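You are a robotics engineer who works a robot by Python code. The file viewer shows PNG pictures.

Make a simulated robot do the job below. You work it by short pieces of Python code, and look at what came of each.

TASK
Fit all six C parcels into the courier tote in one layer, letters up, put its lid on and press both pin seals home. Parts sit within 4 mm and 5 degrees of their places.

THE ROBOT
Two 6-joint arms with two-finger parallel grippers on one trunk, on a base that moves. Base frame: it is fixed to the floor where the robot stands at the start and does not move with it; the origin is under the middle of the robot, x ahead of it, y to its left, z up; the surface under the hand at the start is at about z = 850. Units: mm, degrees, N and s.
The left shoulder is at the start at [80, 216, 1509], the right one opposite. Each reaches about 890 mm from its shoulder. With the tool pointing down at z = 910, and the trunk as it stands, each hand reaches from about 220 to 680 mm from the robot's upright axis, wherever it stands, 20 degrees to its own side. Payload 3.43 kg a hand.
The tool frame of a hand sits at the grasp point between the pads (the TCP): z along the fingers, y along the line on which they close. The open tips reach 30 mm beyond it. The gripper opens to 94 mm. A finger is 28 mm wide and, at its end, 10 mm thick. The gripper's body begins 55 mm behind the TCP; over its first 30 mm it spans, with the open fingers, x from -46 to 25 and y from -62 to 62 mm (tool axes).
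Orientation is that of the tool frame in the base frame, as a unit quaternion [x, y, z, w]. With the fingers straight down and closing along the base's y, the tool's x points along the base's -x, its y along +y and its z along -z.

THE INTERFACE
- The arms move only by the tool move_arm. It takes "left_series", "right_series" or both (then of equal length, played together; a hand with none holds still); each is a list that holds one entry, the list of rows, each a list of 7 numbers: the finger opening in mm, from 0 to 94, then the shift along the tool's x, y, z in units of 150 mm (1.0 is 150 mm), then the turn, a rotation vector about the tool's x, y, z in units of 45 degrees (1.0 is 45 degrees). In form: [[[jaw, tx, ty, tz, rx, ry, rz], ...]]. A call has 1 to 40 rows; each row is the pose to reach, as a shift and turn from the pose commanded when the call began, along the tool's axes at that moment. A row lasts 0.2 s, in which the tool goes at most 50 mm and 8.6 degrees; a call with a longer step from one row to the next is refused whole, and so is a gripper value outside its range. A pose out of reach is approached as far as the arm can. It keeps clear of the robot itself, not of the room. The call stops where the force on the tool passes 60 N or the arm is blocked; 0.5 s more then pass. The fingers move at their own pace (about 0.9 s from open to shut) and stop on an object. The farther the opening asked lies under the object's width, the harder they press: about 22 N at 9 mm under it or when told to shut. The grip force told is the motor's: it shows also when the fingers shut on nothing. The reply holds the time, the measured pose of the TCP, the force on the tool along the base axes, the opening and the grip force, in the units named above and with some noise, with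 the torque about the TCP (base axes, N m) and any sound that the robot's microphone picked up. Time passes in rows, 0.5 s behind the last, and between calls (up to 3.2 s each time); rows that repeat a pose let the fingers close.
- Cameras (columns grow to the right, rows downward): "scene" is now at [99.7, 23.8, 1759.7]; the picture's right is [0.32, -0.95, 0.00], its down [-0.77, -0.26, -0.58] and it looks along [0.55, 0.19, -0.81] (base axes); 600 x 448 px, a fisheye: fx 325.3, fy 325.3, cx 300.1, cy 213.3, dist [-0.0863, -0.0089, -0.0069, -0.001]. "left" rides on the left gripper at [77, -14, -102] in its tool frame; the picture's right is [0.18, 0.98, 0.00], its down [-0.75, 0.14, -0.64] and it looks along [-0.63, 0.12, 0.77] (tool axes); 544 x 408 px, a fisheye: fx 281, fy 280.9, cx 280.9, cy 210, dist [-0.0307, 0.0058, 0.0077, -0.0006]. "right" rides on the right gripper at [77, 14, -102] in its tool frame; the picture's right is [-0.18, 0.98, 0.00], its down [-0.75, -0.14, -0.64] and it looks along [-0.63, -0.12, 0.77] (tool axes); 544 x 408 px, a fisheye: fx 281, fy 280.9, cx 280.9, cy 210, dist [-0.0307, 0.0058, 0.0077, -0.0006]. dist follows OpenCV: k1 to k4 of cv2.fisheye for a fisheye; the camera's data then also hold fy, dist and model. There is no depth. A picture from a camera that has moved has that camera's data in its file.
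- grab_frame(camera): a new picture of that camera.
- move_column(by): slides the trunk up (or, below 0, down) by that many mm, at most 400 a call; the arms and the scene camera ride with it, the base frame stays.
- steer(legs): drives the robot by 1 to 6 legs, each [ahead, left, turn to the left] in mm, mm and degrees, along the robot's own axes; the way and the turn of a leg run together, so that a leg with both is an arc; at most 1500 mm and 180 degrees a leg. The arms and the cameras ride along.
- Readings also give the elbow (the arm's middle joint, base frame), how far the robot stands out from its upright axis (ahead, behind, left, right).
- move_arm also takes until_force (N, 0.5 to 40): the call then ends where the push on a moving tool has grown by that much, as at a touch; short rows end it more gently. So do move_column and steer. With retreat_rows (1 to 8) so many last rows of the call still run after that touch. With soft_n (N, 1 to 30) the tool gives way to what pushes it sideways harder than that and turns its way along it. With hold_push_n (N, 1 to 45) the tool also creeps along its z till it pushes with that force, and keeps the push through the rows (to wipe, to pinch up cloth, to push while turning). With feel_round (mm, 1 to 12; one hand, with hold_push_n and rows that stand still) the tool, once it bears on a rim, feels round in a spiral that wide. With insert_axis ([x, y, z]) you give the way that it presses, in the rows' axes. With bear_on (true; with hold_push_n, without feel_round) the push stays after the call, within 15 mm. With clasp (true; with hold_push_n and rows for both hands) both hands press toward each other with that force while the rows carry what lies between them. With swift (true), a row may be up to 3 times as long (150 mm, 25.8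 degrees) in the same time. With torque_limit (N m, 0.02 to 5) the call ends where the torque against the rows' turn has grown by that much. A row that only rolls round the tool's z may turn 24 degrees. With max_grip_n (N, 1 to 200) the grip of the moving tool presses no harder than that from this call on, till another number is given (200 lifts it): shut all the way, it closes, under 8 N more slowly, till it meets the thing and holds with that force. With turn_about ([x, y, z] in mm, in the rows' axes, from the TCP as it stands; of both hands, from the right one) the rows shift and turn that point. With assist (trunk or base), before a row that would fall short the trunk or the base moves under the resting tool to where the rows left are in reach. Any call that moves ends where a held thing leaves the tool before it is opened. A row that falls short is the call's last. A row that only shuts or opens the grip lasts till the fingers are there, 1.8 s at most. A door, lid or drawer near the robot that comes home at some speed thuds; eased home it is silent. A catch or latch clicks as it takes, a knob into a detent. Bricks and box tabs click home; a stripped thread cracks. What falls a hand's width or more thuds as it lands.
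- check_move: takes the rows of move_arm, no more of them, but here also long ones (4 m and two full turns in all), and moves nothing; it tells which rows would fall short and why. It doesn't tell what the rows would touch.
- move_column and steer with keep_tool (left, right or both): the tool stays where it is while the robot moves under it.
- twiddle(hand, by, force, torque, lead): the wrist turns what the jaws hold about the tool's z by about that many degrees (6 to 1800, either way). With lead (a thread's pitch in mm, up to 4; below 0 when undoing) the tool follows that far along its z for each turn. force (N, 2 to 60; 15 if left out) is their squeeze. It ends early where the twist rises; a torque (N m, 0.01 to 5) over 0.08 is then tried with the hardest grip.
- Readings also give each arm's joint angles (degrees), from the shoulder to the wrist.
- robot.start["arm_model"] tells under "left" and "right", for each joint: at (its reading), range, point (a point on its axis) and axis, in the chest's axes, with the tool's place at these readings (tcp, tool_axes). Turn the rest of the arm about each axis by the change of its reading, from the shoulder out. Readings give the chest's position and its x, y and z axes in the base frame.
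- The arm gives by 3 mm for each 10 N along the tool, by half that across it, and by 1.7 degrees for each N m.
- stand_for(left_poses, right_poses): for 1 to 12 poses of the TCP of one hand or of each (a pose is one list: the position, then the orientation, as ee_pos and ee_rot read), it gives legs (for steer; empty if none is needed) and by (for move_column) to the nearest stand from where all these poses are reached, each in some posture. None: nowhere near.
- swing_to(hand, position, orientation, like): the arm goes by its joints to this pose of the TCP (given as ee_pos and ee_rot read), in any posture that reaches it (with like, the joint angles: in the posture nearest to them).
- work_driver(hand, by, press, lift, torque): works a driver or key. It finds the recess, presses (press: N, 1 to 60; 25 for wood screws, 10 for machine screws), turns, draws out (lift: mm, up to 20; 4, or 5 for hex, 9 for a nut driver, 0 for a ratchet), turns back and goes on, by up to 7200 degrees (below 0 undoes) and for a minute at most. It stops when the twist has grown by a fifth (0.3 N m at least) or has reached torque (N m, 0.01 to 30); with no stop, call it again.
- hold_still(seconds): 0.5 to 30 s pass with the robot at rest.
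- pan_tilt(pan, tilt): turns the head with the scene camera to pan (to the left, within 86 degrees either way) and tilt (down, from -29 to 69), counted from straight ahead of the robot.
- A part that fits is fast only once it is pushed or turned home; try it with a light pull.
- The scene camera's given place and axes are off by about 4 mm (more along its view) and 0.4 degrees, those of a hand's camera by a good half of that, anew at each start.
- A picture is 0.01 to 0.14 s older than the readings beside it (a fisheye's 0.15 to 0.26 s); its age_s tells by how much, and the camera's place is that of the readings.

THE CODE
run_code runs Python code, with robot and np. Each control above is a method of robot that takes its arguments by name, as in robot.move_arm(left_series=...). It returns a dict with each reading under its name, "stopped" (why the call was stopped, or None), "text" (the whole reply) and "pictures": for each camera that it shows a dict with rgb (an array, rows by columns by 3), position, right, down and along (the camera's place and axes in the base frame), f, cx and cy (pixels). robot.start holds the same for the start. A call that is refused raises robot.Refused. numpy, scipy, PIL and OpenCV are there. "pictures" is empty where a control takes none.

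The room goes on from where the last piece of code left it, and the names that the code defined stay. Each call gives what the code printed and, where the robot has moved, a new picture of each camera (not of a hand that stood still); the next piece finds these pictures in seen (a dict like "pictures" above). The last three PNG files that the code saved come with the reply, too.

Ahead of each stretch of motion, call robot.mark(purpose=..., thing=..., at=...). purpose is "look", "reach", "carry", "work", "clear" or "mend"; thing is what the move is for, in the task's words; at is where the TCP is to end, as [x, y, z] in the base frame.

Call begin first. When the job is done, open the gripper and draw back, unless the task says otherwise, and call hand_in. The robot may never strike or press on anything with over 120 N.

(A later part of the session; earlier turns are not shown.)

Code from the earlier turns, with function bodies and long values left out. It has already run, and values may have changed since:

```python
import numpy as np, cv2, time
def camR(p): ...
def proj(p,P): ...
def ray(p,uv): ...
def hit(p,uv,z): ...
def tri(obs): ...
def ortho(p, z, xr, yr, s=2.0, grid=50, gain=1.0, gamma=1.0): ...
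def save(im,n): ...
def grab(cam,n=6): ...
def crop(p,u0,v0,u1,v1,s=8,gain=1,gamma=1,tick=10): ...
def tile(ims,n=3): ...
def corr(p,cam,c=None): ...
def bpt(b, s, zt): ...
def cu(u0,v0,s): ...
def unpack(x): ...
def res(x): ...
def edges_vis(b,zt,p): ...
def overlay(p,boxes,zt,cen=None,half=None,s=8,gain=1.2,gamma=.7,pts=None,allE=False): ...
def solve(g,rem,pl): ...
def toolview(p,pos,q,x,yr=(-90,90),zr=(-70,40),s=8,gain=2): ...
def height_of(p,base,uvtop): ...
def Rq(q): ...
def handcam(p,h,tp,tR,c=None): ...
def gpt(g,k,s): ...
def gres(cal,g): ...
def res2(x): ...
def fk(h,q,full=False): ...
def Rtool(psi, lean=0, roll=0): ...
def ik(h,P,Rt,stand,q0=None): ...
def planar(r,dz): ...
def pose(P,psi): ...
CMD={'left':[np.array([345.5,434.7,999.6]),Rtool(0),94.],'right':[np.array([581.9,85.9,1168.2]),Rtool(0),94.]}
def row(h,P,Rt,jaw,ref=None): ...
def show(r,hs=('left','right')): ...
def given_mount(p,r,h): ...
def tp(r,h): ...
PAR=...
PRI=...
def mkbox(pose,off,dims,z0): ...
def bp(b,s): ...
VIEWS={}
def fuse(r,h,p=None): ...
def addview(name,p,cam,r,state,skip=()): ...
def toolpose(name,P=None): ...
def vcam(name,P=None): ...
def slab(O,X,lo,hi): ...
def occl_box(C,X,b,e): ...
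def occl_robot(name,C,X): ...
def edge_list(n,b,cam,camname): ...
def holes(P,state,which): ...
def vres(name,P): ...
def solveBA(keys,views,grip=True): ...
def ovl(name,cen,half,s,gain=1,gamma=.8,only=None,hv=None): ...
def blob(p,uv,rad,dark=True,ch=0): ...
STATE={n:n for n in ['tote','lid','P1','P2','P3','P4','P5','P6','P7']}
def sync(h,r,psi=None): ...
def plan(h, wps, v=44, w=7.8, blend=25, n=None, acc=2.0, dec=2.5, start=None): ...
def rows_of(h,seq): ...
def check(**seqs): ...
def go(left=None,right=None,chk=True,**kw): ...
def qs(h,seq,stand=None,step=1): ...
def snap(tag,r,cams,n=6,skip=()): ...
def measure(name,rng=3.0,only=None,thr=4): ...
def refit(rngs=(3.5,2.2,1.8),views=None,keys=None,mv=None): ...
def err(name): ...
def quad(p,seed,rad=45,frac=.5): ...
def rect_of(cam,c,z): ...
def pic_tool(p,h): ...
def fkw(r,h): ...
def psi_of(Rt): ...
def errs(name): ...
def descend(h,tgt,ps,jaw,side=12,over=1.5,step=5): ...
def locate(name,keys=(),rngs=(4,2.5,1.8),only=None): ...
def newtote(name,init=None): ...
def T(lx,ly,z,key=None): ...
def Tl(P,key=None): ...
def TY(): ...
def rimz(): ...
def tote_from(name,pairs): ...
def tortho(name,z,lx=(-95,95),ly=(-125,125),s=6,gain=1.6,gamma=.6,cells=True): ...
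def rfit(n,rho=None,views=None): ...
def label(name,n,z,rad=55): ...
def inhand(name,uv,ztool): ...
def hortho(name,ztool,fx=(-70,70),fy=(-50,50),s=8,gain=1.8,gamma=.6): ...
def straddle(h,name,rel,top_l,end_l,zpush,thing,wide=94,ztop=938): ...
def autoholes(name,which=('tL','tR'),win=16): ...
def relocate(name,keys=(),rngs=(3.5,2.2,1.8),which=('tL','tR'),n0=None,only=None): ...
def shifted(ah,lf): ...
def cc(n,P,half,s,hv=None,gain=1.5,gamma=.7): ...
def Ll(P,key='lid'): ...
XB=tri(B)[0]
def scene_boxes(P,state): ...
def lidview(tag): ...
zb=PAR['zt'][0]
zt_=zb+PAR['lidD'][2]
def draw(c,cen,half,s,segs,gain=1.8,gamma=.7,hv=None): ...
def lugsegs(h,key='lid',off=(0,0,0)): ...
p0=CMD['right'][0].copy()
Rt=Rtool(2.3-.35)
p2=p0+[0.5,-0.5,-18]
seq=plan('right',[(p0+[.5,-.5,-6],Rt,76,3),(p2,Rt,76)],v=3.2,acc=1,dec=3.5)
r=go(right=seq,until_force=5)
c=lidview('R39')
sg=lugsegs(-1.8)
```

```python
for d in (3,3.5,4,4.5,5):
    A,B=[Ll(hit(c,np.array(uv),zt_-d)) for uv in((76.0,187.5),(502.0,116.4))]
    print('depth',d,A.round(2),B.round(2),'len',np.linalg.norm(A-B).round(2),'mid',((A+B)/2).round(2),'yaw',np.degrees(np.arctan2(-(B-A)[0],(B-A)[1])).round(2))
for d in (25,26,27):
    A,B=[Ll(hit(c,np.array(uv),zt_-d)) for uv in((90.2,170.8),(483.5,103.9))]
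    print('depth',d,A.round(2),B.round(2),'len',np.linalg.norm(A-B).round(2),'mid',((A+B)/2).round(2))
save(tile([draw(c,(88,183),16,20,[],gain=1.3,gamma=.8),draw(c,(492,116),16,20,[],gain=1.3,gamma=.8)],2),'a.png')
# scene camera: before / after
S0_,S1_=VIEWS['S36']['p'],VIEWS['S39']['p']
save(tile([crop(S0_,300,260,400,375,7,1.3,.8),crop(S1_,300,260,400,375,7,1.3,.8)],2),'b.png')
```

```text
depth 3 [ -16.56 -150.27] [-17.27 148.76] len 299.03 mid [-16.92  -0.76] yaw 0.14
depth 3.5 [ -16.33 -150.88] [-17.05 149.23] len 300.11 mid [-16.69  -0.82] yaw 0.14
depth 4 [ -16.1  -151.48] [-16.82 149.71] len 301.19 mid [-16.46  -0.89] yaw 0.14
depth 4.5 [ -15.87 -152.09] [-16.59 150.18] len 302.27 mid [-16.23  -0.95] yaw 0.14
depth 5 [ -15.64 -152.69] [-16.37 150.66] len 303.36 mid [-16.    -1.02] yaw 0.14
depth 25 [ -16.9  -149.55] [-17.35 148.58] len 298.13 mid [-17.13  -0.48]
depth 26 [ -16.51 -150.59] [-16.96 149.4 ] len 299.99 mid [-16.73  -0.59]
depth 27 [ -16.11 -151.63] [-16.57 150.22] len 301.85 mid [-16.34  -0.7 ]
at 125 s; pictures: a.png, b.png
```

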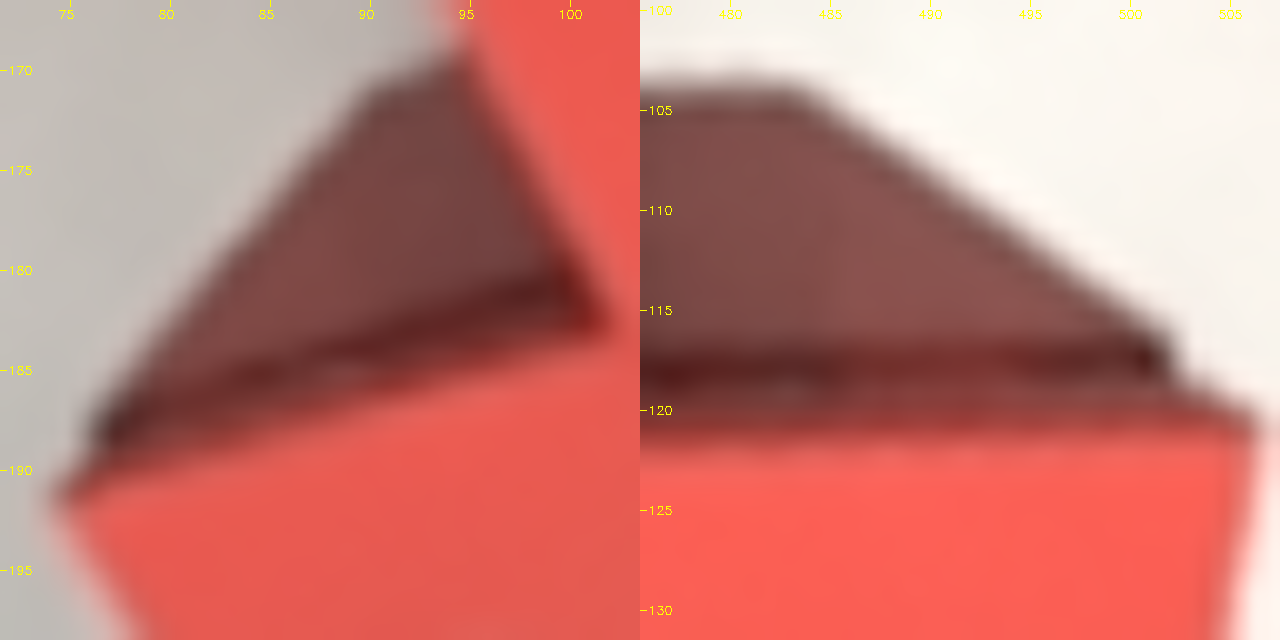

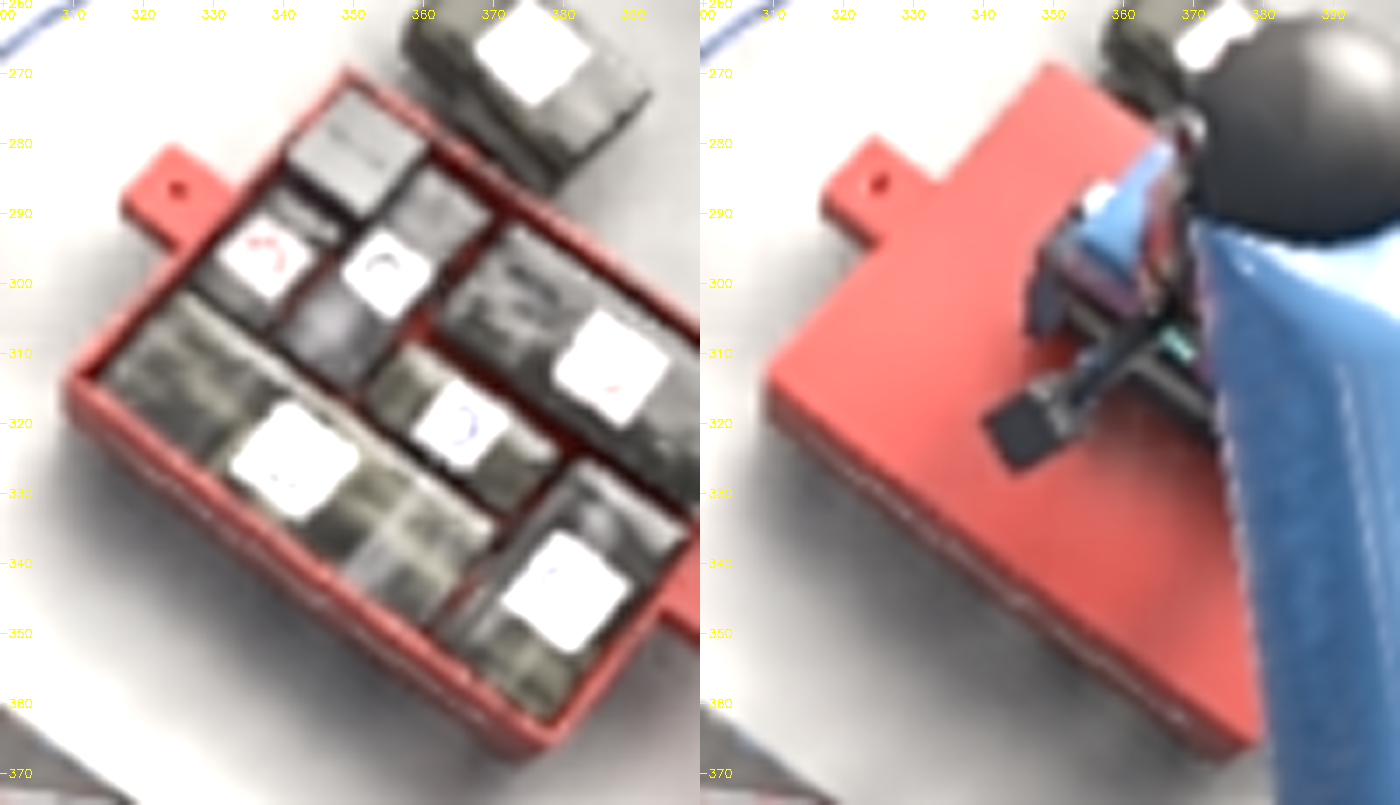

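```python
CMD['right'][0]=np.array([523.44,558.11,937.3]);p0=CMD['right'][0].copy();Rt=CMD['right'][1]
d=np.array([-.3,-.8,0])
robot.mark(purpose='work',thing='tote lid',at=[523.1,557.3,934.5])
seq=[(p0+d+[0,0,-.3],Rt,76),(p0+d+[0,0,-1.3],Rt,76),(p0+d+[0,0,-2.4],Rt,76),(p0+d+[0,0,-3.4],Rt,76),(p0+d+[0,0,-4.0],Rt,76)]
r=go(right=seq)
snap('40',r,['right'])
c=lidview('R40')
save(tile([draw(c,(88,183),16,20,[],gain=1.3,gamma=.8),draw(c,(492,116),16,20,[],gain=1.3,gamma=.8)],2),'a.png')
```

```text
check: every row is in reach {'right': 5}
t 126.0 stopped: None base [150.0, 455.8, 25.0] chest [151.1, 454.8, 1460.0]
  right [522.6, 558.5, 937.7] psi 1.95 z-axis [-0. -0. -1.] F [0.8, 0.1, 7.9] T [-0.37, 0.23, 0.02] gap 89.9 22.0 q [-26.9, -2.6, 0.0, 107.7, 0.1, -105.1, 49.8]
  extra {"right joints allow a turn about the tool's z of": [120.0, -220.0]}
  cmd right [523.14 557.31 933.3 ] err [-0.54  1.19  4.4 ]
  text: ["right joints allow a turn about the tool's z of: [120.0, -220.0]"]
R40h tool in lid [-0.63  0.16] 887.8777905353236 psi -0.11543590844774965 z-axis [-0. -0. -1.] 21.33558069779673 75
at 126 s; pictures: scene, a.png
```

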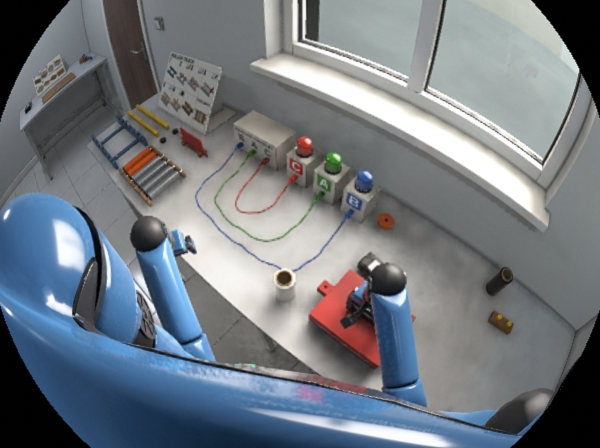

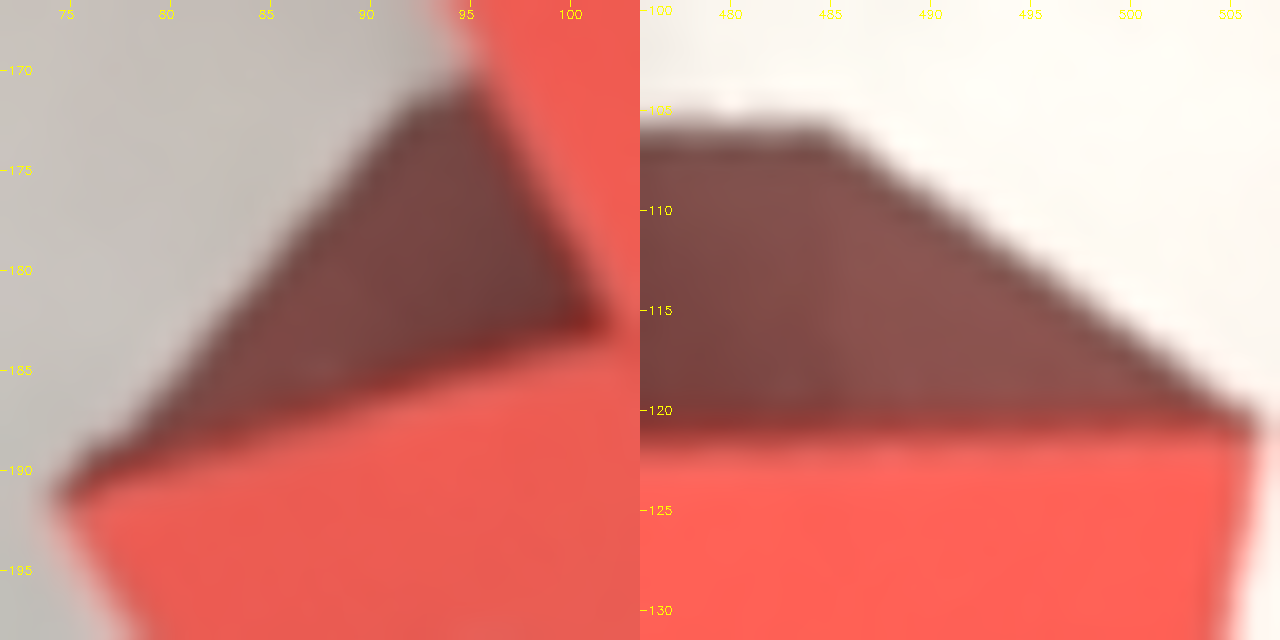

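```python
for d in (24.5,25,25.5,26):
    A,B=[Ll(hit(c,np.array(uv),zt_-d)) for uv in((91.9,171.4),(485.1,105.7))]
    print('depth',d,A.round(2),B.round(2),'len',np.linalg.norm(A-B).round(2),'mid',((A+B)/2).round(2),'yaw',np.degrees(np.arctan2(-(B-A)[0],(B-A)[1])).round(2))
print(r['text'])
```

```text
depth 24.5 [ -16.63 -147.65] [-16.67 149.98] len 297.63 mid [-16.65   1.16] yaw 0.01
depth 25 [ -16.43 -148.17] [-16.47 150.39] len 298.56 mid [-16.45   1.11] yaw 0.01
depth 25.5 [ -16.23 -148.68] [-16.27 150.81] len 299.49 mid [-16.25   1.06] yaw 0.01
depth 26 [ -16.02 -149.2 ] [-16.07 151.23] len 300.42 mid [-16.05   1.02] yaw 0.01
t: 126.0
left_ee_pos: [267.5, 989.7, 1037.0]
left_ee_rot: [-0.539, 0.824, 0.096, 0.146]
left_wrist_force: [-0.2, 0.7, 0.6]
left_torque: [-0.02, 0.01, 0.01]
left_finger_gap: 93.8
left_finger_force: 0.0
left_joint angles: [41.3, -10.1, 0.0, 131.3, -0.2, -101.2, 0.1]
left_elbow: [124.8, 659.6, 1095.3]
right_ee_pos: [522.6, 558.5, 937.7]
right_ee_rot: [-0.017, 1.0, 0.0, -0.001]
right_wrist_force: [0.8, 0.1, 7.9]
right_torque: [-0.37, 0.23, 0.02]
right_finger_gap: 89.9
right_finger_force: 22.0
right_joint angles: [-26.9, -2.6, 0.0, 107.7, 0.1, -105.1, 49.8]
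right_elbow: [327.9, 310.0, 1095.8]
right joints allow a turn about the tool's z of: [120.0, -220.0]
trunk travel left (down, up): [-791.0, 49.0]
robot x, y, heading: [150.0, 455.8, 25.0]
stands out: [431.0, 364.0, 495.0, 354.0]
chest position: [151.1, 454.8, 1460.0]
chest axes: [[0.9068, 0.4216, 0.0005], [-0.4216, 0.9068, -0.0001], [-0.0005, -0.0001, 1.0]]
head pan, tilt: [18.8, 54.5]
at 126 s; pictures: none, as the robot has not moved
```

```python
p0=CMD['right'][0].copy();Rt=CMD['right'][1]
robot.mark(purpose='clear',thing='tote lid',at=[523.1,558.0,936.5])
r=go(right=[(p0+[0,.75,3.0],Rt,76)])
snap('41',r,['right'])
c=lidview('R41')
save(tile([draw(c,(88,183),16,20,[],gain=1.3,gamma=.8),draw(c,(492,116),16,20,[],gain=1.3,gamma=.8)],2),'a.png')
```

```text
check: every row is in reach {'right': 1}
t 126.5 stopped: None base [150.0, 455.8, 25.0] chest [151.3, 455.4, 1459.9]
  right [522.6, 558.6, 937.7] psi 1.95 z-axis [-0. -0. -1.] F [-1.0, 0.7, 1.6] T [-0.39, -0.16, -0.03] gap 89.9 22.4 q [-26.9, -2.7, 0.0, 107.9, 0.1, -105.2, 49.8]
  extra {"right joints allow a turn about the tool's z of": [120.0, -220.0]}
  cmd right [523.14 558.06 936.3 ] err [-0.54  0.54  1.4 ]
  text: ["right joints allow a turn about the tool's z of: [120.0, -220.0]"]
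R41h tool in lid [-0.62  0.17] 887.8732288162614 psi -0.114182154941747 z-axis [-0. -0. -1.] 21.068562088721613 75
at 126 s; pictures: scene, a.png
```

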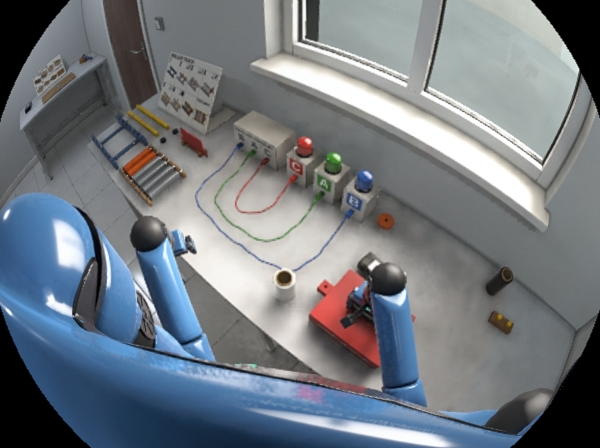

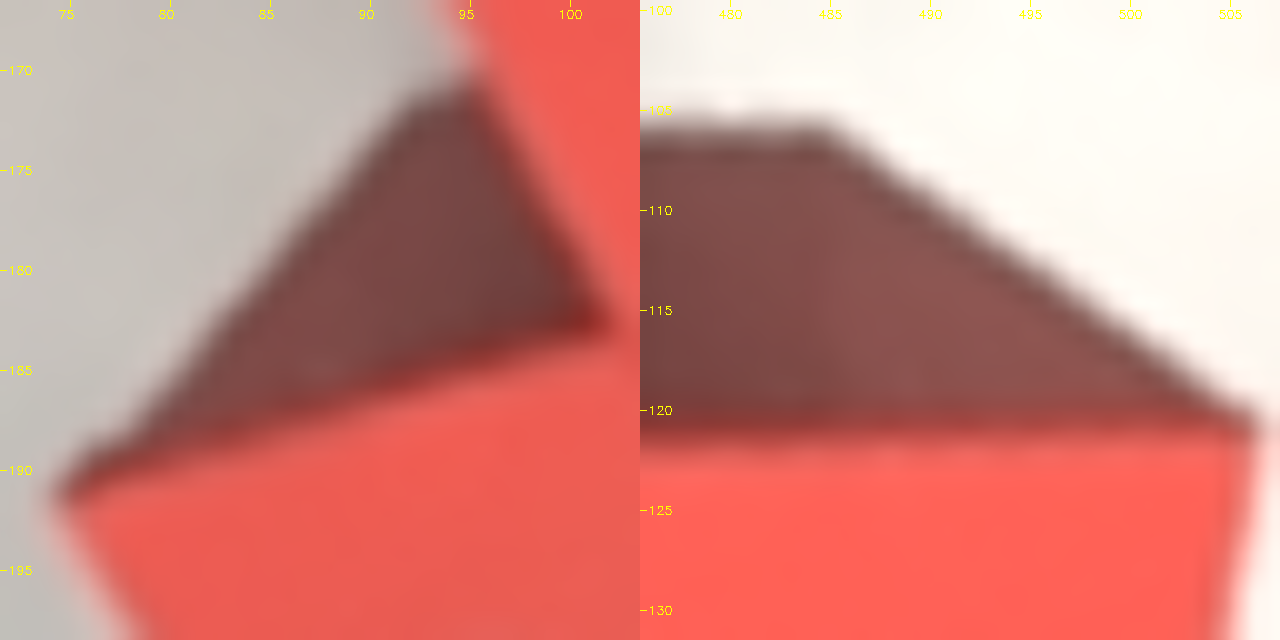

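```python
def lortho(c,z,lx,ly,s=20,gain=1.5,gamma=.8,key='lid'):
    H=int((lx[1]-lx[0])*s);W=int((ly[1]-ly[0])*s)
    xs=lx[1]-(np.arange(H)+.5)/s;ys=ly[1]-(np.arange(W)+.5)/s;X,Y=np.meshgrid(xs,ys,indexing='ij');P=np.moveaxis(T(X,Y,np.full_like(X,z),key),0,-1)
    uv=proj(c,P).astype(np.float32);im=np.ascontiguousarray((255*np.clip(cv2.remap(c['rgb'].astype(np.float32),uv[...,0],uv[...,1],cv2.INTER_CUBIC)*gain/255,0,1)**gamma).astype(np.uint8));ov=im.copy()
    px=lambda x,y:(int(round((ly[1]-y)*s-.5)),int(round((lx[1]-x)*s-.5)))
    for x in range(-(-lx[0]//5)*5,lx[1],5): cv2.line(ov,px(x,ly[0]),px(x,ly[1]),(0,255,255),1);cv2.putText(im,str(x),(2,px(x,0)[1]-2),0,.45,(255,255,0),1)
    for y in range(-(-ly[0]//5)*5,ly[1],5): cv2.line(ov,px(lx[0],y),px(lx[1],y),(0,255,255),1);cv2.putText(im,str(y),(px(0,y)[0]+2,12),0,.45,(255,255,0),1)
    return cv2.addWeighted(im,.75,ov,.25,0)
p0=CMD['right'][0].copy();Rt=CMD['right'][1]
robot.mark(purpose='carry',thing='tote lid',at=[523.1,558.3,937.3])
r=go(right=[(p0+[0,.3,1.0],Rt,76)])
snap('42',r,['right'])
c=lidview('R42')
save(tile([draw(c,(88,183),16,20,[],gain=1.3,gamma=.8),draw(c,(492,116),16,20,[],gain=1.3,gamma=.8),lortho(c,zt_,(-16,16),(-150,-118)),lortho(c,zt_,(-16,16),(118,150))],2),'a.png')
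```

```text
check: every row is in reach {'right': 1}
t 126.8 stopped: None base [150.0, 455.8, 25.0] chest [151.3, 455.1, 1460.0]
  right [522.1, 559.0, 938.0] psi 1.95 z-axis [-0.  0. -1.] F [-0.2, -0.3, -1.1] T [-0.12, -0.01, 0.0] gap 89.9 22.1 q [-27.0, -2.7, 0.0, 108.0, 0.1, -105.2, 49.9]
  extra {"right joints allow a turn about the tool's z of": [120.0, -220.0]}
  cmd right [523.14 558.36 937.3 ] err [-1.04  0.64  0.7 ]
  text: ["right joints allow a turn about the tool's z of: [120.0, -220.0]"]
R42h tool in lid [-0.62  0.17] 887.8751258470788 psi -0.11570989953072086 z-axis [-0. -0. -1.] 21.330152032973476 75
at 127 s; pictures: scene, a.png
```

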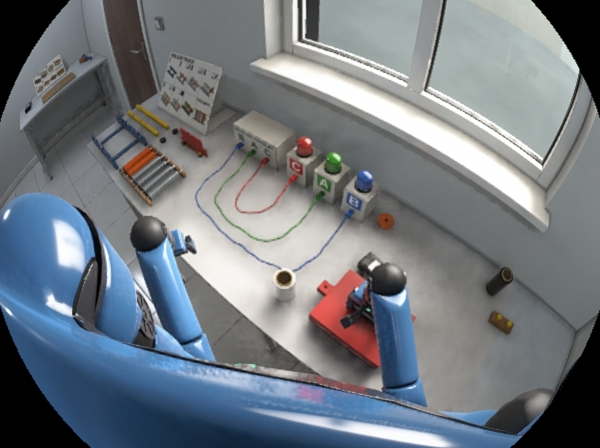

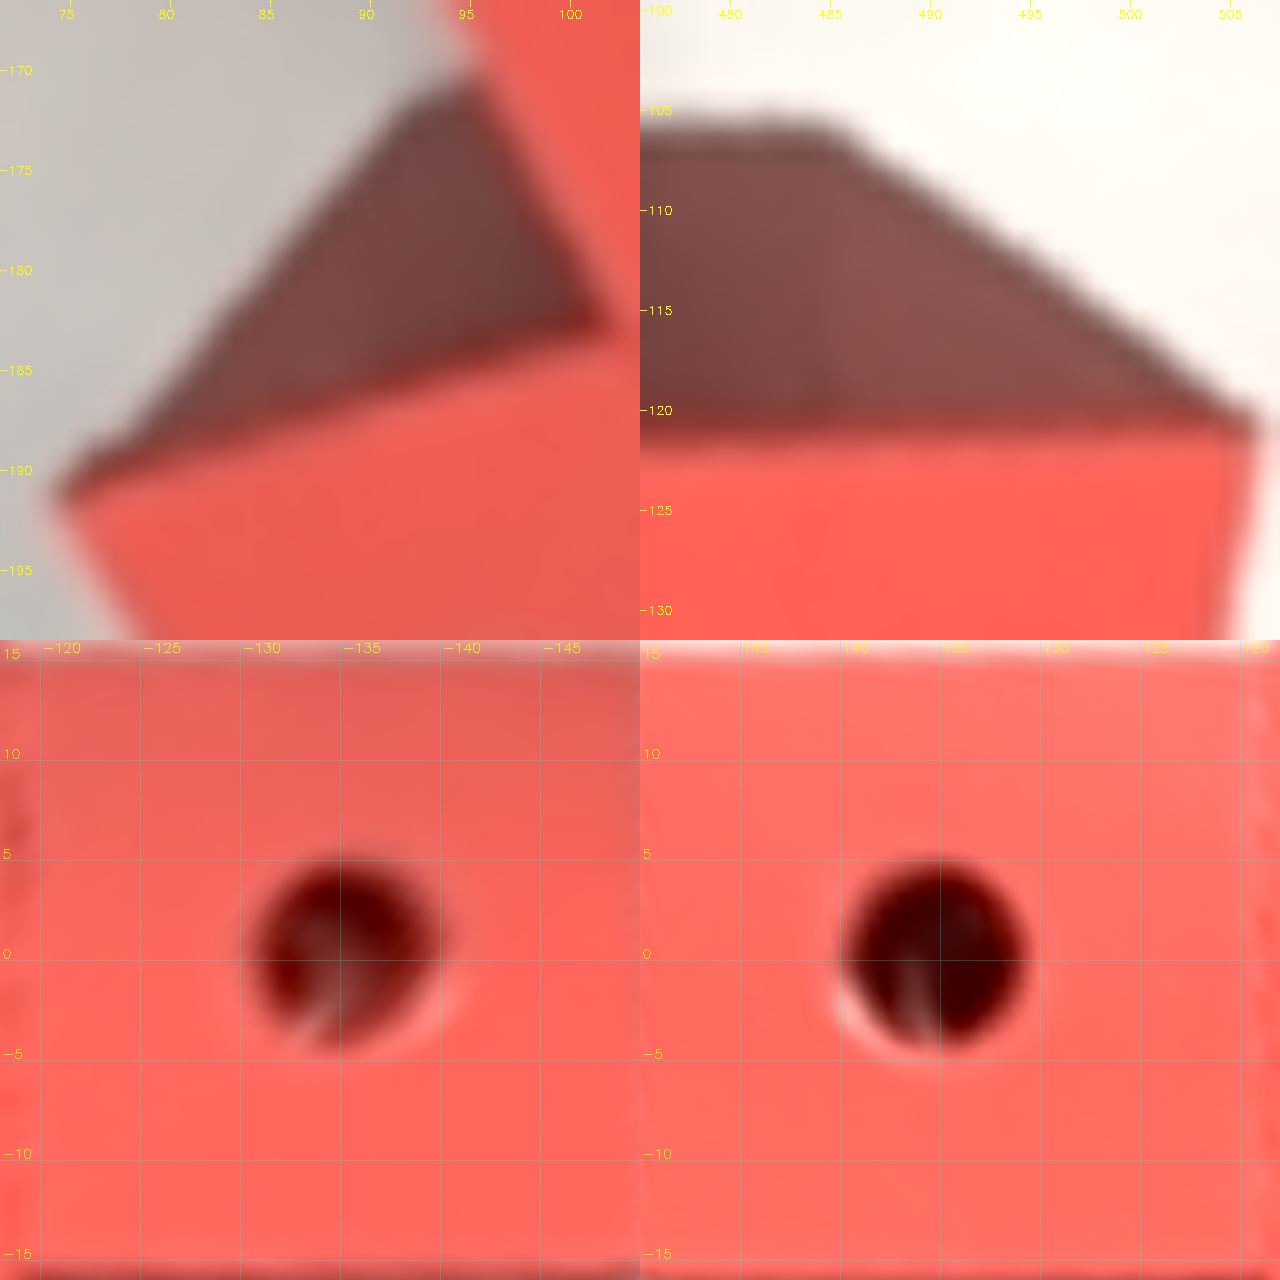

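```python
p0=CMD['right'][0].copy();Rt=CMD['right'][1]
pe=np.array([XB[0]+.5,XB[1]-.8,906.])
seq=plan('right',[(p0+[0,0,52],Rt,94,30),((590,470,988),3,94,60),((pe[0],pe[1],965),4.3,38,42),(pe,4.3,38)],v=46,acc=2.5,dec=5.5,start=[p0,Rt,94])
qs('right',seq)
print([(s[0].round(0).tolist(),s[2]) for s in seq])
if check(right=seq):
    robot.mark(purpose='clear',thing='tote lid',at=[float(p0[0]),float(p0[1]),985.])
    r=go(right=[(p0,Rt,94)],chk=False)
    snap('43',r,['right'])
    c=lidview('R43')
    save(tile([draw(c,(88,183),16,20,[],gain=1.3,gamma=.8),draw(c,(492,116),16,20,[],gain=1.3,gamma=.8)],2),'b.png')
    robot.mark(purpose='reach',thing='pin seal',at=[float(x) for x in pe])
    r=go(right=seq,chk=False)
    PAR['lid2']=np.r_[T(0,-1.0,0)[:2],TY()];STATE['lid']='lid2'
    snap('44',r,['right']);addview('S44',grab('scene',24),'scene',r,STATE,())
    save(crop(VIEWS['R44']['p'],150,40,420,280,4,1.8,.7,tick=20),'a.png')
```

```text
right q min [ -27.   -2.   67.   -0. -114.  -15.    0.] max [ 36.  24. 117.   0. -91.  50.   0.]
[([523.0, 558.0, 946.0], 94), ([524.0, 557.0, 973.0], 94), ([547.0, 527.0, 989.0], 94), ([574.0, 491.0, 988.0], 94), ([601.0, 455.0, 986.0], 38), ([629.0, 420.0, 984.0], 38), ([657.0, 384.0, 981.0], 38), ([685.0, 348.0, 978.0], 38), ([713.0, 312.0, 975.0], 38), ([740.0, 277.0, 972.0], 38), ([767.0, 242.0, 969.0], 38), ([790.0, 213.0, 963.0], 38), ([801.0, 198.0, 943.0], 38), ([803.0, 196.0, 922.0], 38), ([803.0, 196.0, 910.0], 38), ([803.0, 196.0, 906.0], 38)]
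check: every row is in reach {'right': 16}
t 127.6 stopped: None base [150.0, 455.8, 25.0] chest [151.3, 455.2, 1460.1]
  right [523.1, 559.3, 937.7] psi 1.95 z-axis [-0.  0. -1.] F [-0.1, 0.4, 0.2] T [-0.04, 0.0, 0.01] gap 94.0 0.1 q [-26.9, -2.5, 0.0, 107.7, 0.1, -105.1, 49.9]
  extra {'left_mean force': [-0.18, 0.01, -0.01], 'right_mean force': [-0.22, 0.11, -0.39], "right joints allow a turn about the tool's z of": [120.0, -220.0]}
  cmd right [523.14 558.36 937.3 ] err [-0.04  0.94  0.4 ]
  text: ['left_mean force: [-0.18, 0.01, -0.01]', 'right_mean force: [-0.22, 0.11, -0.39]', "right joints allow a turn about the tool's z of: [120.0, -220.0]"]
R43h tool in lid [-0.61  0.16] 887.9558440696504 psi -0.10851421388727633 z-axis [-0.  0. -1.] 21.039377198441166 75
t 131.2 stopped: None base [150.0, 455.8, 25.0] chest [150.6, 455.8, 1459.8]
  right [802.2, 196.1, 904.0] psi 4.13 z-axis [ 0.  0. -1.] F [0.3, -0.4, 2.0] T [-0.08, -0.02, 0.02] gap 38.4 0.5 q [36.2, 23.6, 0.0, 67.0, 0.1, -90.6, -15.3]
  extra {"right joints allow a turn about the tool's z of": [180.0, -150.0]}
  cmd right [803.36 195.67 906.  ] err [-1.16  0.43 -2.  ]
  text: ["right joints allow a turn about the tool's z of: [180.0, -150.0]"]
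at 131 s; pictures: scene, right, b.png, a.png
```

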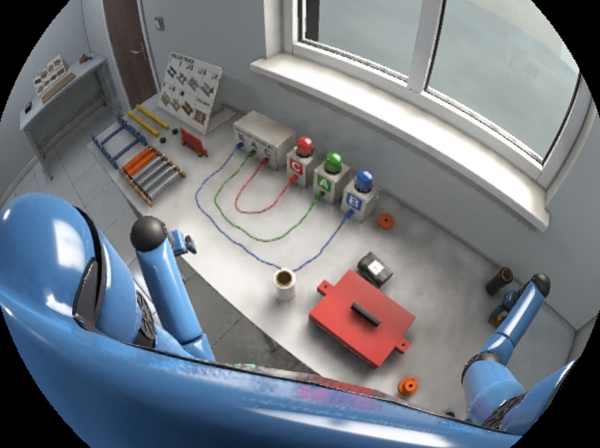

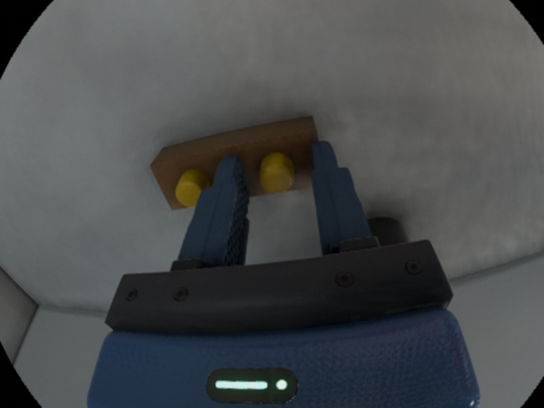

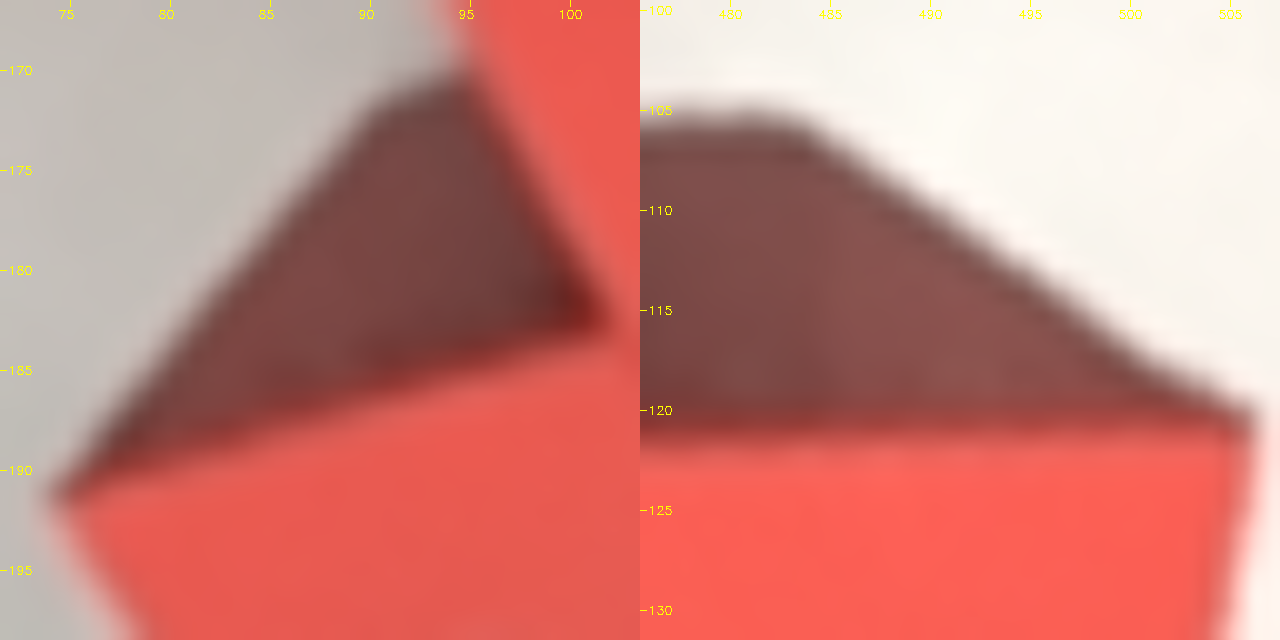

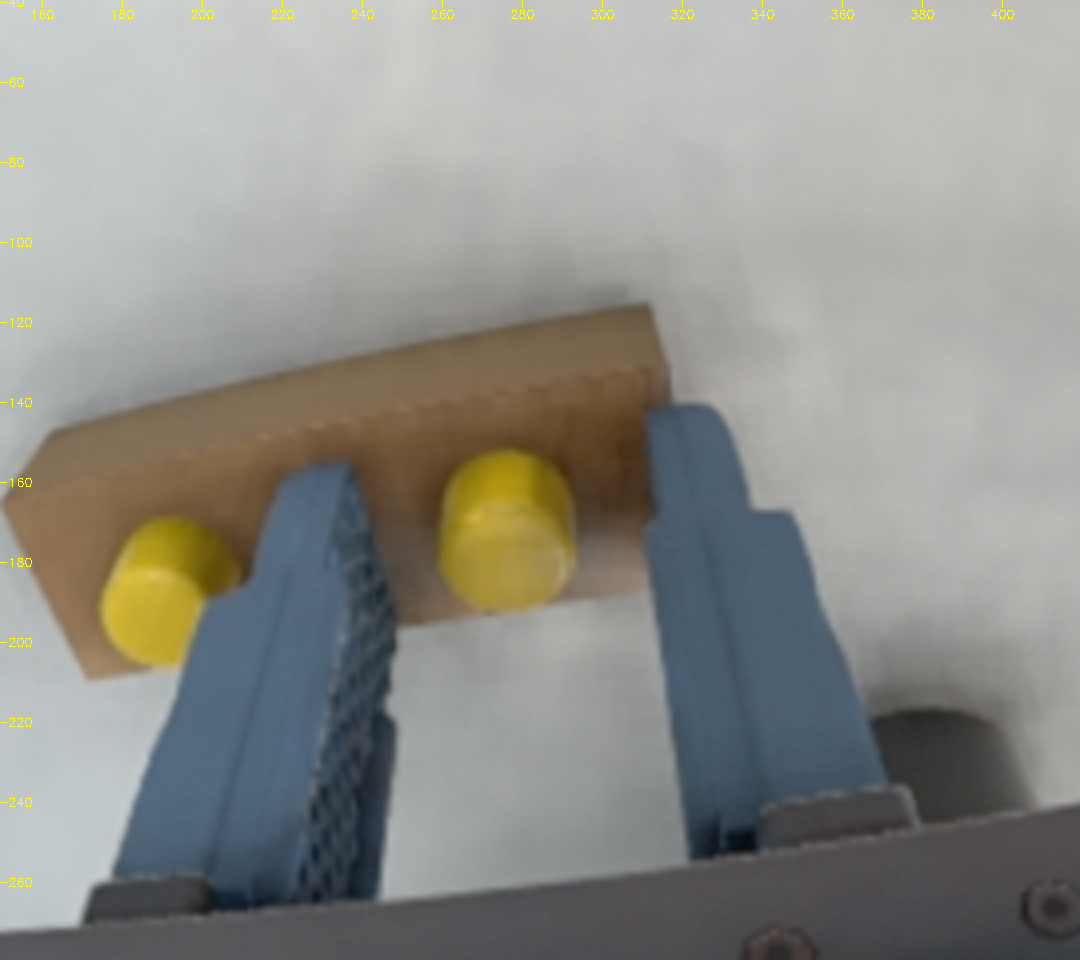

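```python
def tcam(name): 
    h=VIEWS[name]['cam'];return handcam(VIEWS[name]['p'],h,np.zeros(3),Rtool(0),PAR[h])
def ycont(p,box,thr=None):
    # sub-pixel outline of the yellow blob in a box
    u0,v0,u1,v1=box;s=6;a=cv2.resize(p['rgb'][v0:v1,u0:u1].astype(np.float32),None,fx=s,fy=s,interpolation=cv2.INTER_CUBIC)
    y=a[...,1]-a[...,2]-.35*np.clip(a[...,0]-a[...,1],0,None)*2
    return y
q=tcam('R44')
print(VIEWS['R44']['tp'][0])
for uv,nm in (((276.7,178.6),'B'),((188.3,193.5),'A')):
    print(nm,[hit(q,np.array(uv),-d).round(2) for d in (18,19,20,21)])
for uv,nm in (((151,166),'holder near R'),((316.3,131),'holder near L'),((171.5,209.5),'far R')):
    print(nm,[hit(q,np.array(uv),-d).round(2) for d in (30,32,34)])
for uv,nm in (((162.3,147.3),'bottom R'),((311.7,115.3),'bottom L')):
    print(nm,[hit(q,np.array(uv),-d).round(2) for d in (52,54,56)])
save(tile([hortho('R44',19.5,(-22,22),(-65,25),14,gain=2.2,gamma=.8),hortho('R44',31.5,(-22,22),(-65,25),14,gain=2.2,gamma=.8)],1),'a.png')
```

```text
[802.72 196.47 903.85]
B [array([ -2.23,  -0.34, -18.  ]), array([ -1.58,  -0.49, -19.  ]), array([ -0.93,  -0.63, -20.  ]), array([ -0.29,  -0.77, -21.  ])]
A [array([ -2.35, -50.48, -18.  ]), array([ -1.7 , -51.04, -19.  ]), array([ -1.06, -51.6 , -20.  ]), array([ -0.41, -52.15, -21.  ])]
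holder near R [array([-18.7 , -73.15, -30.  ]), array([-17.77, -74.5 , -32.  ]), array([-16.84, -75.86, -34.  ])]
holder near L [array([-19.85,  23.62, -30.  ]), array([-18.94,  23.72, -32.  ]), array([-18.03,  23.83, -34.  ])]
far R [array([ 15.2 , -73.95, -30.  ]), array([ 16.64, -75.31, -32.  ]), array([ 18.08, -76.68, -34.  ])]
bottom R [array([-19.76, -73.51, -52.  ]), array([-18.97, -74.68, -54.  ]), array([-18.19, -75.85, -56.  ])]
bottom L [array([-20.38,  23.42, -52.  ]), array([-19.61,  23.5 , -54.  ]), array([-18.84,  23.59, -56.  ])]
at 131 s; pictures: a.png
```

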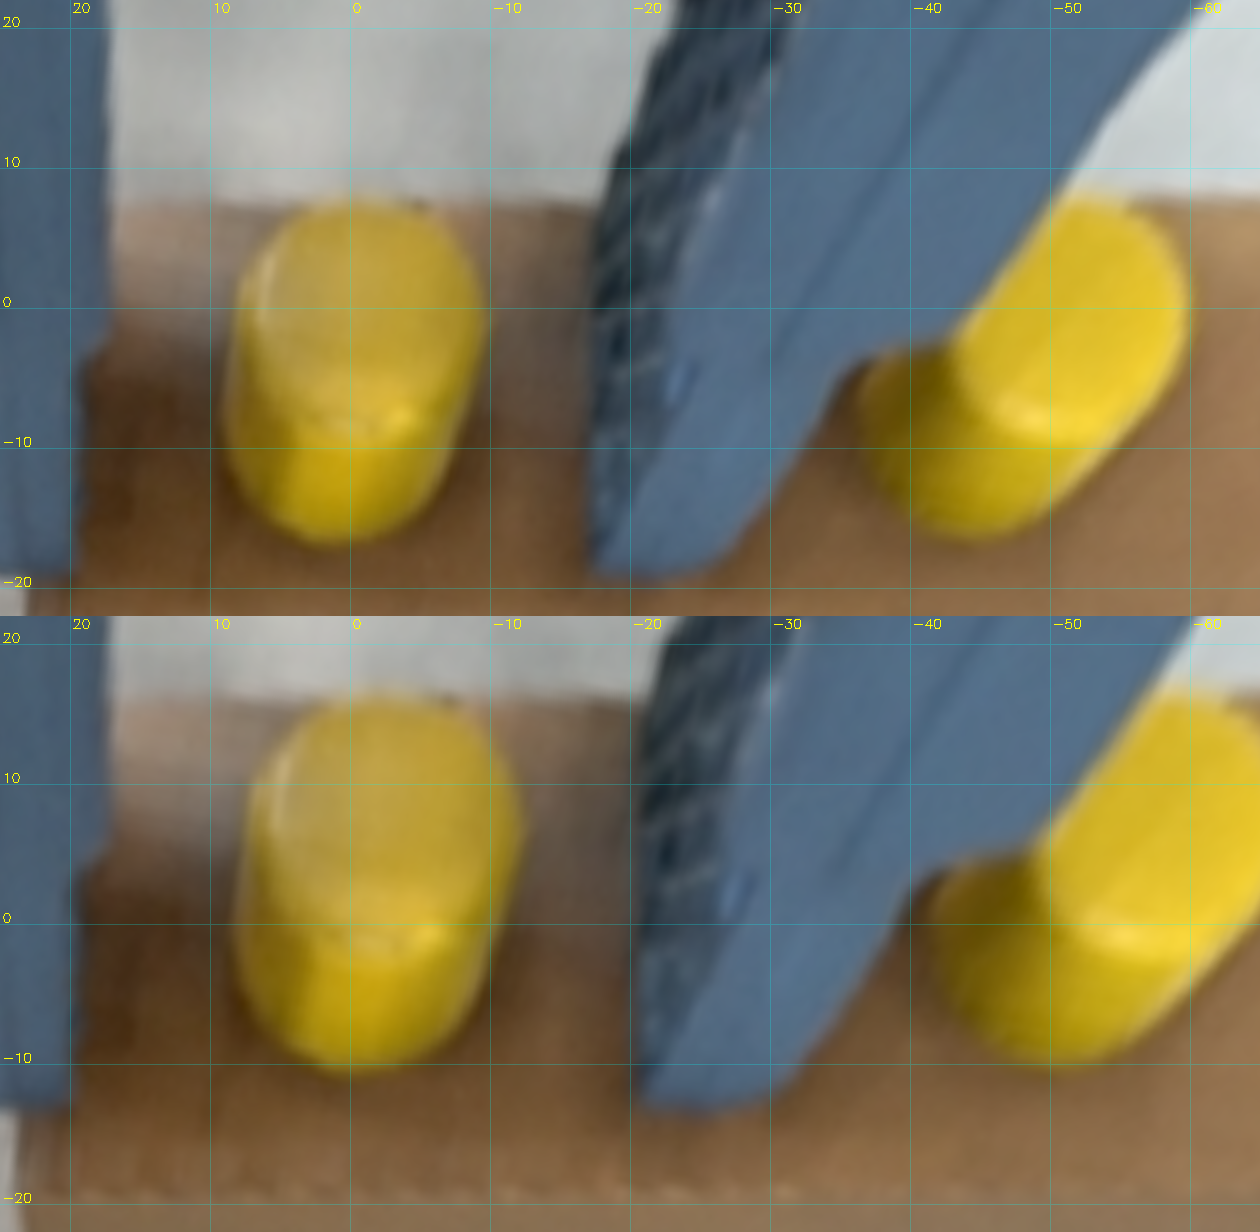

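```python
PAR['lid2']=PAR[STATE['tote']].copy();PAR['hole'][0]=134.6
p0=CMD['right'][0].copy();Rt=CMD['right'][1]
pe=T(1.2,134.8,968)+[2.5,-2.2,0]
seq=plan('right',[(p0+[0,0,72],Rt,4,34),((620,560,988),3.5,4,100),((pe[0],pe[1],990),2.6,4,18),(pe,2.6,4)],v=46,acc=4,dec=6,start=[p0,Rt,4])
qs('right',seq)
print([(s[0].round(0).tolist()) for s in seq])
if check(right=seq):
    robot.mark(purpose='carry',thing='pin seal',at=[float(pe[0]),float(pe[1]),940.])
    r=go(right=[(p0,Rt,4)],chk=False)
    snap('45',r,['right'])
    if 14<r['right_finger_gap']<20:
        r=go(right=seq,chk=False)
        snap('46',r,['right','scene'])
        save(crop(VIEWS['R46']['p'],150,40,420,280,4,1.5,.8,tick=20),'a.png')
```

```text
right q min [ -38.    8.   68.   -0. -112.  -15.    0.] max [ 36.  24. 104.   0. -92.  60.   0.]
[[803.0, 196.0, 912.0], [803.0, 196.0, 929.0], [803.0, 197.0, 958.0], [788.0, 225.0, 979.0], [768.0, 267.0, 980.0], [747.0, 308.0, 981.0], [726.0, 350.0, 982.0], [705.0, 391.0, 983.0], [684.0, 432.0, 985.0], [663.0, 474.0, 986.0], [642.0, 515.0, 987.0], [618.0, 555.0, 988.0], [593.0, 594.0, 988.0], [568.0, 628.0, 989.0], [547.0, 656.0, 989.0], [531.0, 677.0, 990.0], [520.0, 691.0, 983.0], [519.0, 693.0, 972.0], [519.0, 693.0, 968.0]]
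check: every row is in reach {'right': 19}
t 132.0 stopped: None base [150.0, 455.7, 25.0] chest [151.3, 453.7, 1459.6]
  right [801.9, 195.6, 904.0] psi 4.01 z-axis [-0. -0. -1.] F [-0.1, -3.5, 2.3] T [-0.16, -0.07, -0.03] gap 16.6 22.1 q [36.3, 23.8, 0.0, 66.8, 0.1, -90.8, -15.3]
  extra {'left_mean force': [-0.15, 0.14, 0.31], 'right_mean force': [-0.15, -1.78, 3.09], "right joints allow a turn about the tool's z of": [180.0, -150.0]}
  cmd right [803.36 195.67 906.  ] err [-1.46 -0.07 -2.  ]
  text: ['left_mean force: [-0.15, 0.14, 0.31]', 'right_mean force: [-0.15, -1.78, 3.09]', "right joints allow a turn about the tool's z of: [180.0, -150.0]"]
t 136.2 stopped: None base [150.0, 455.8, 25.0] chest [151.8, 455.5, 1460.1]
  right [519.0, 694.2, 971.4] psi 2.52 z-axis [-0.    0.01 -1.  ] F [0.3, -0.1, 0.0] T [0.02, 0.0, 0.0] gap 16.6 22.1 q [-37.9, 15.7, 0.0, 90.9, 0.3, -106.1, 60.3]
  extra {"right joints allow a turn about the tool's z of": [110.0, -230.0]}
  cmd right [518.61 693.13 968.  ] err [0.39 1.07 3.4 ]
  text: ["right joints allow a turn about the tool's z of: [110.0, -230.0]"]
at 136 s; pictures: scene, right, a.png
```

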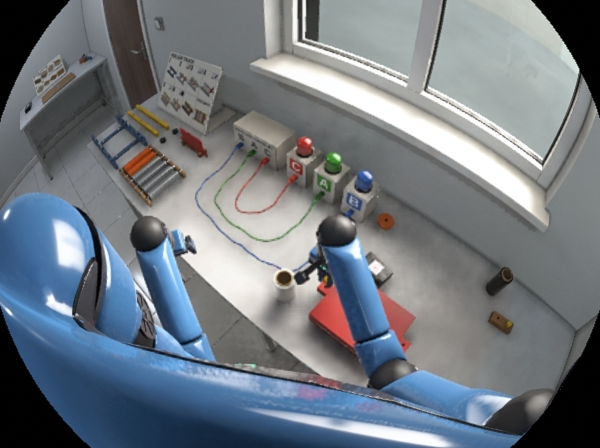

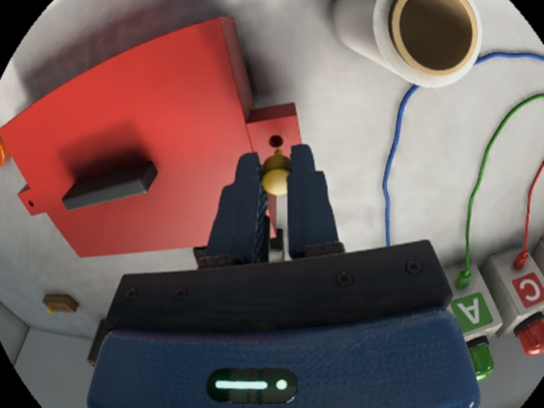

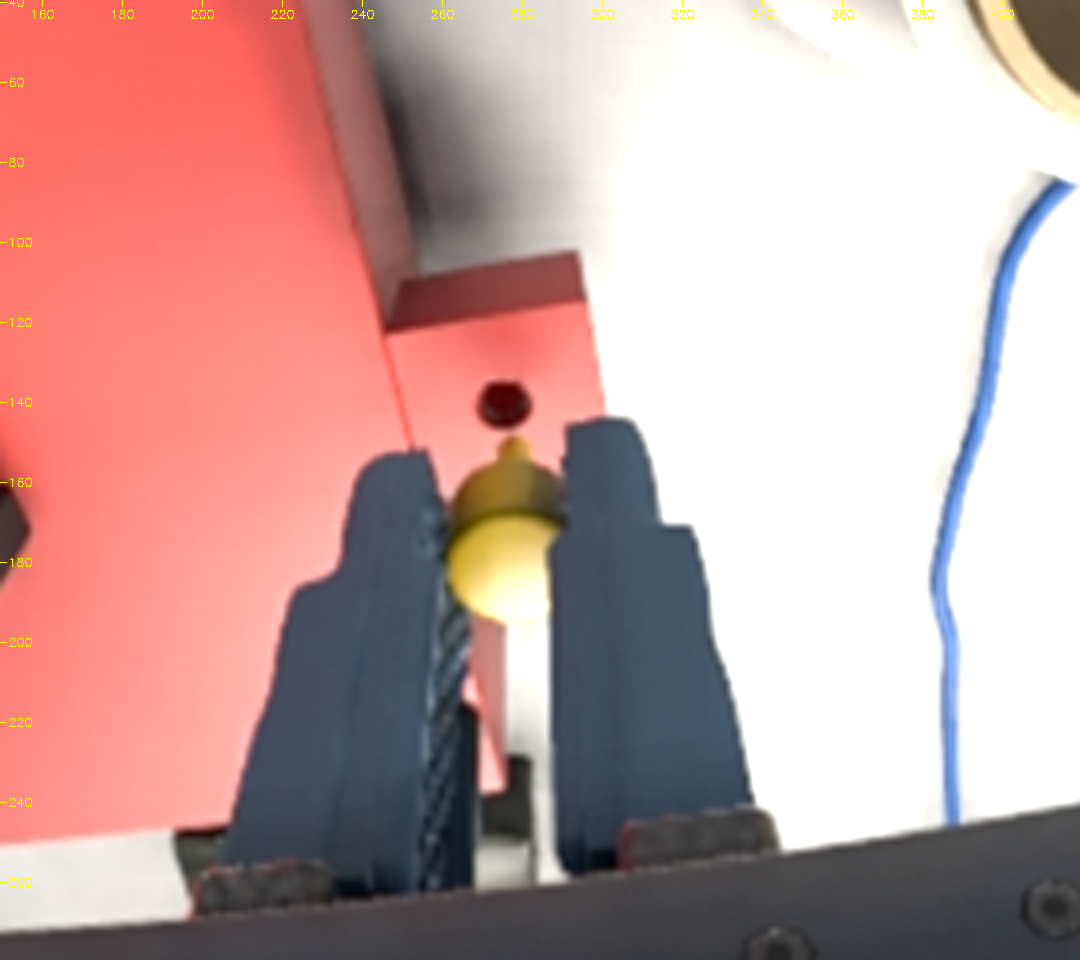

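```python
PAR['lidD'][2]=3.0
VIEWS['R46']['held']=[(np.array([-11,-11,17.]),np.array([12,11,56.]))]
print(VIEWS['R33'].get('held'))
relocate('R46',which=('lL','lR'),only=['lid','tabL','tabR','lugL','tote'],n0=np.array([-2.3,2,-1.5,0,0,.3]))
print(errs('R46'))
save(ovl('R46',(170,140),170,4,hv=135,gain=1.3,gamma=.8),'a.png')
q=tcam('R46');q5=tcam('R45')
save(tile([crop(q,250,125,305,200,12,1.4,.8,5),crop(q5,250,125,305,200,12,2.4,.8,5)],2),'b.png')
```

```text
[((-39, -20, 20), (43, 20, 50))]
hole lR [ 30.7 203.4] pred [ 30.3 202.8]
R46 n [-4.41  3.16 -0.49 -0.02 -0.41  0.47] tool [515.46 696.57 970.31] local [  0.6  136.07] psi 3.01 cost 30.0/96
(array([-3.15,  3.44,  2.31]), np.float64(0.408688737933927))
at 136 s; pictures: a.png, b.png
```

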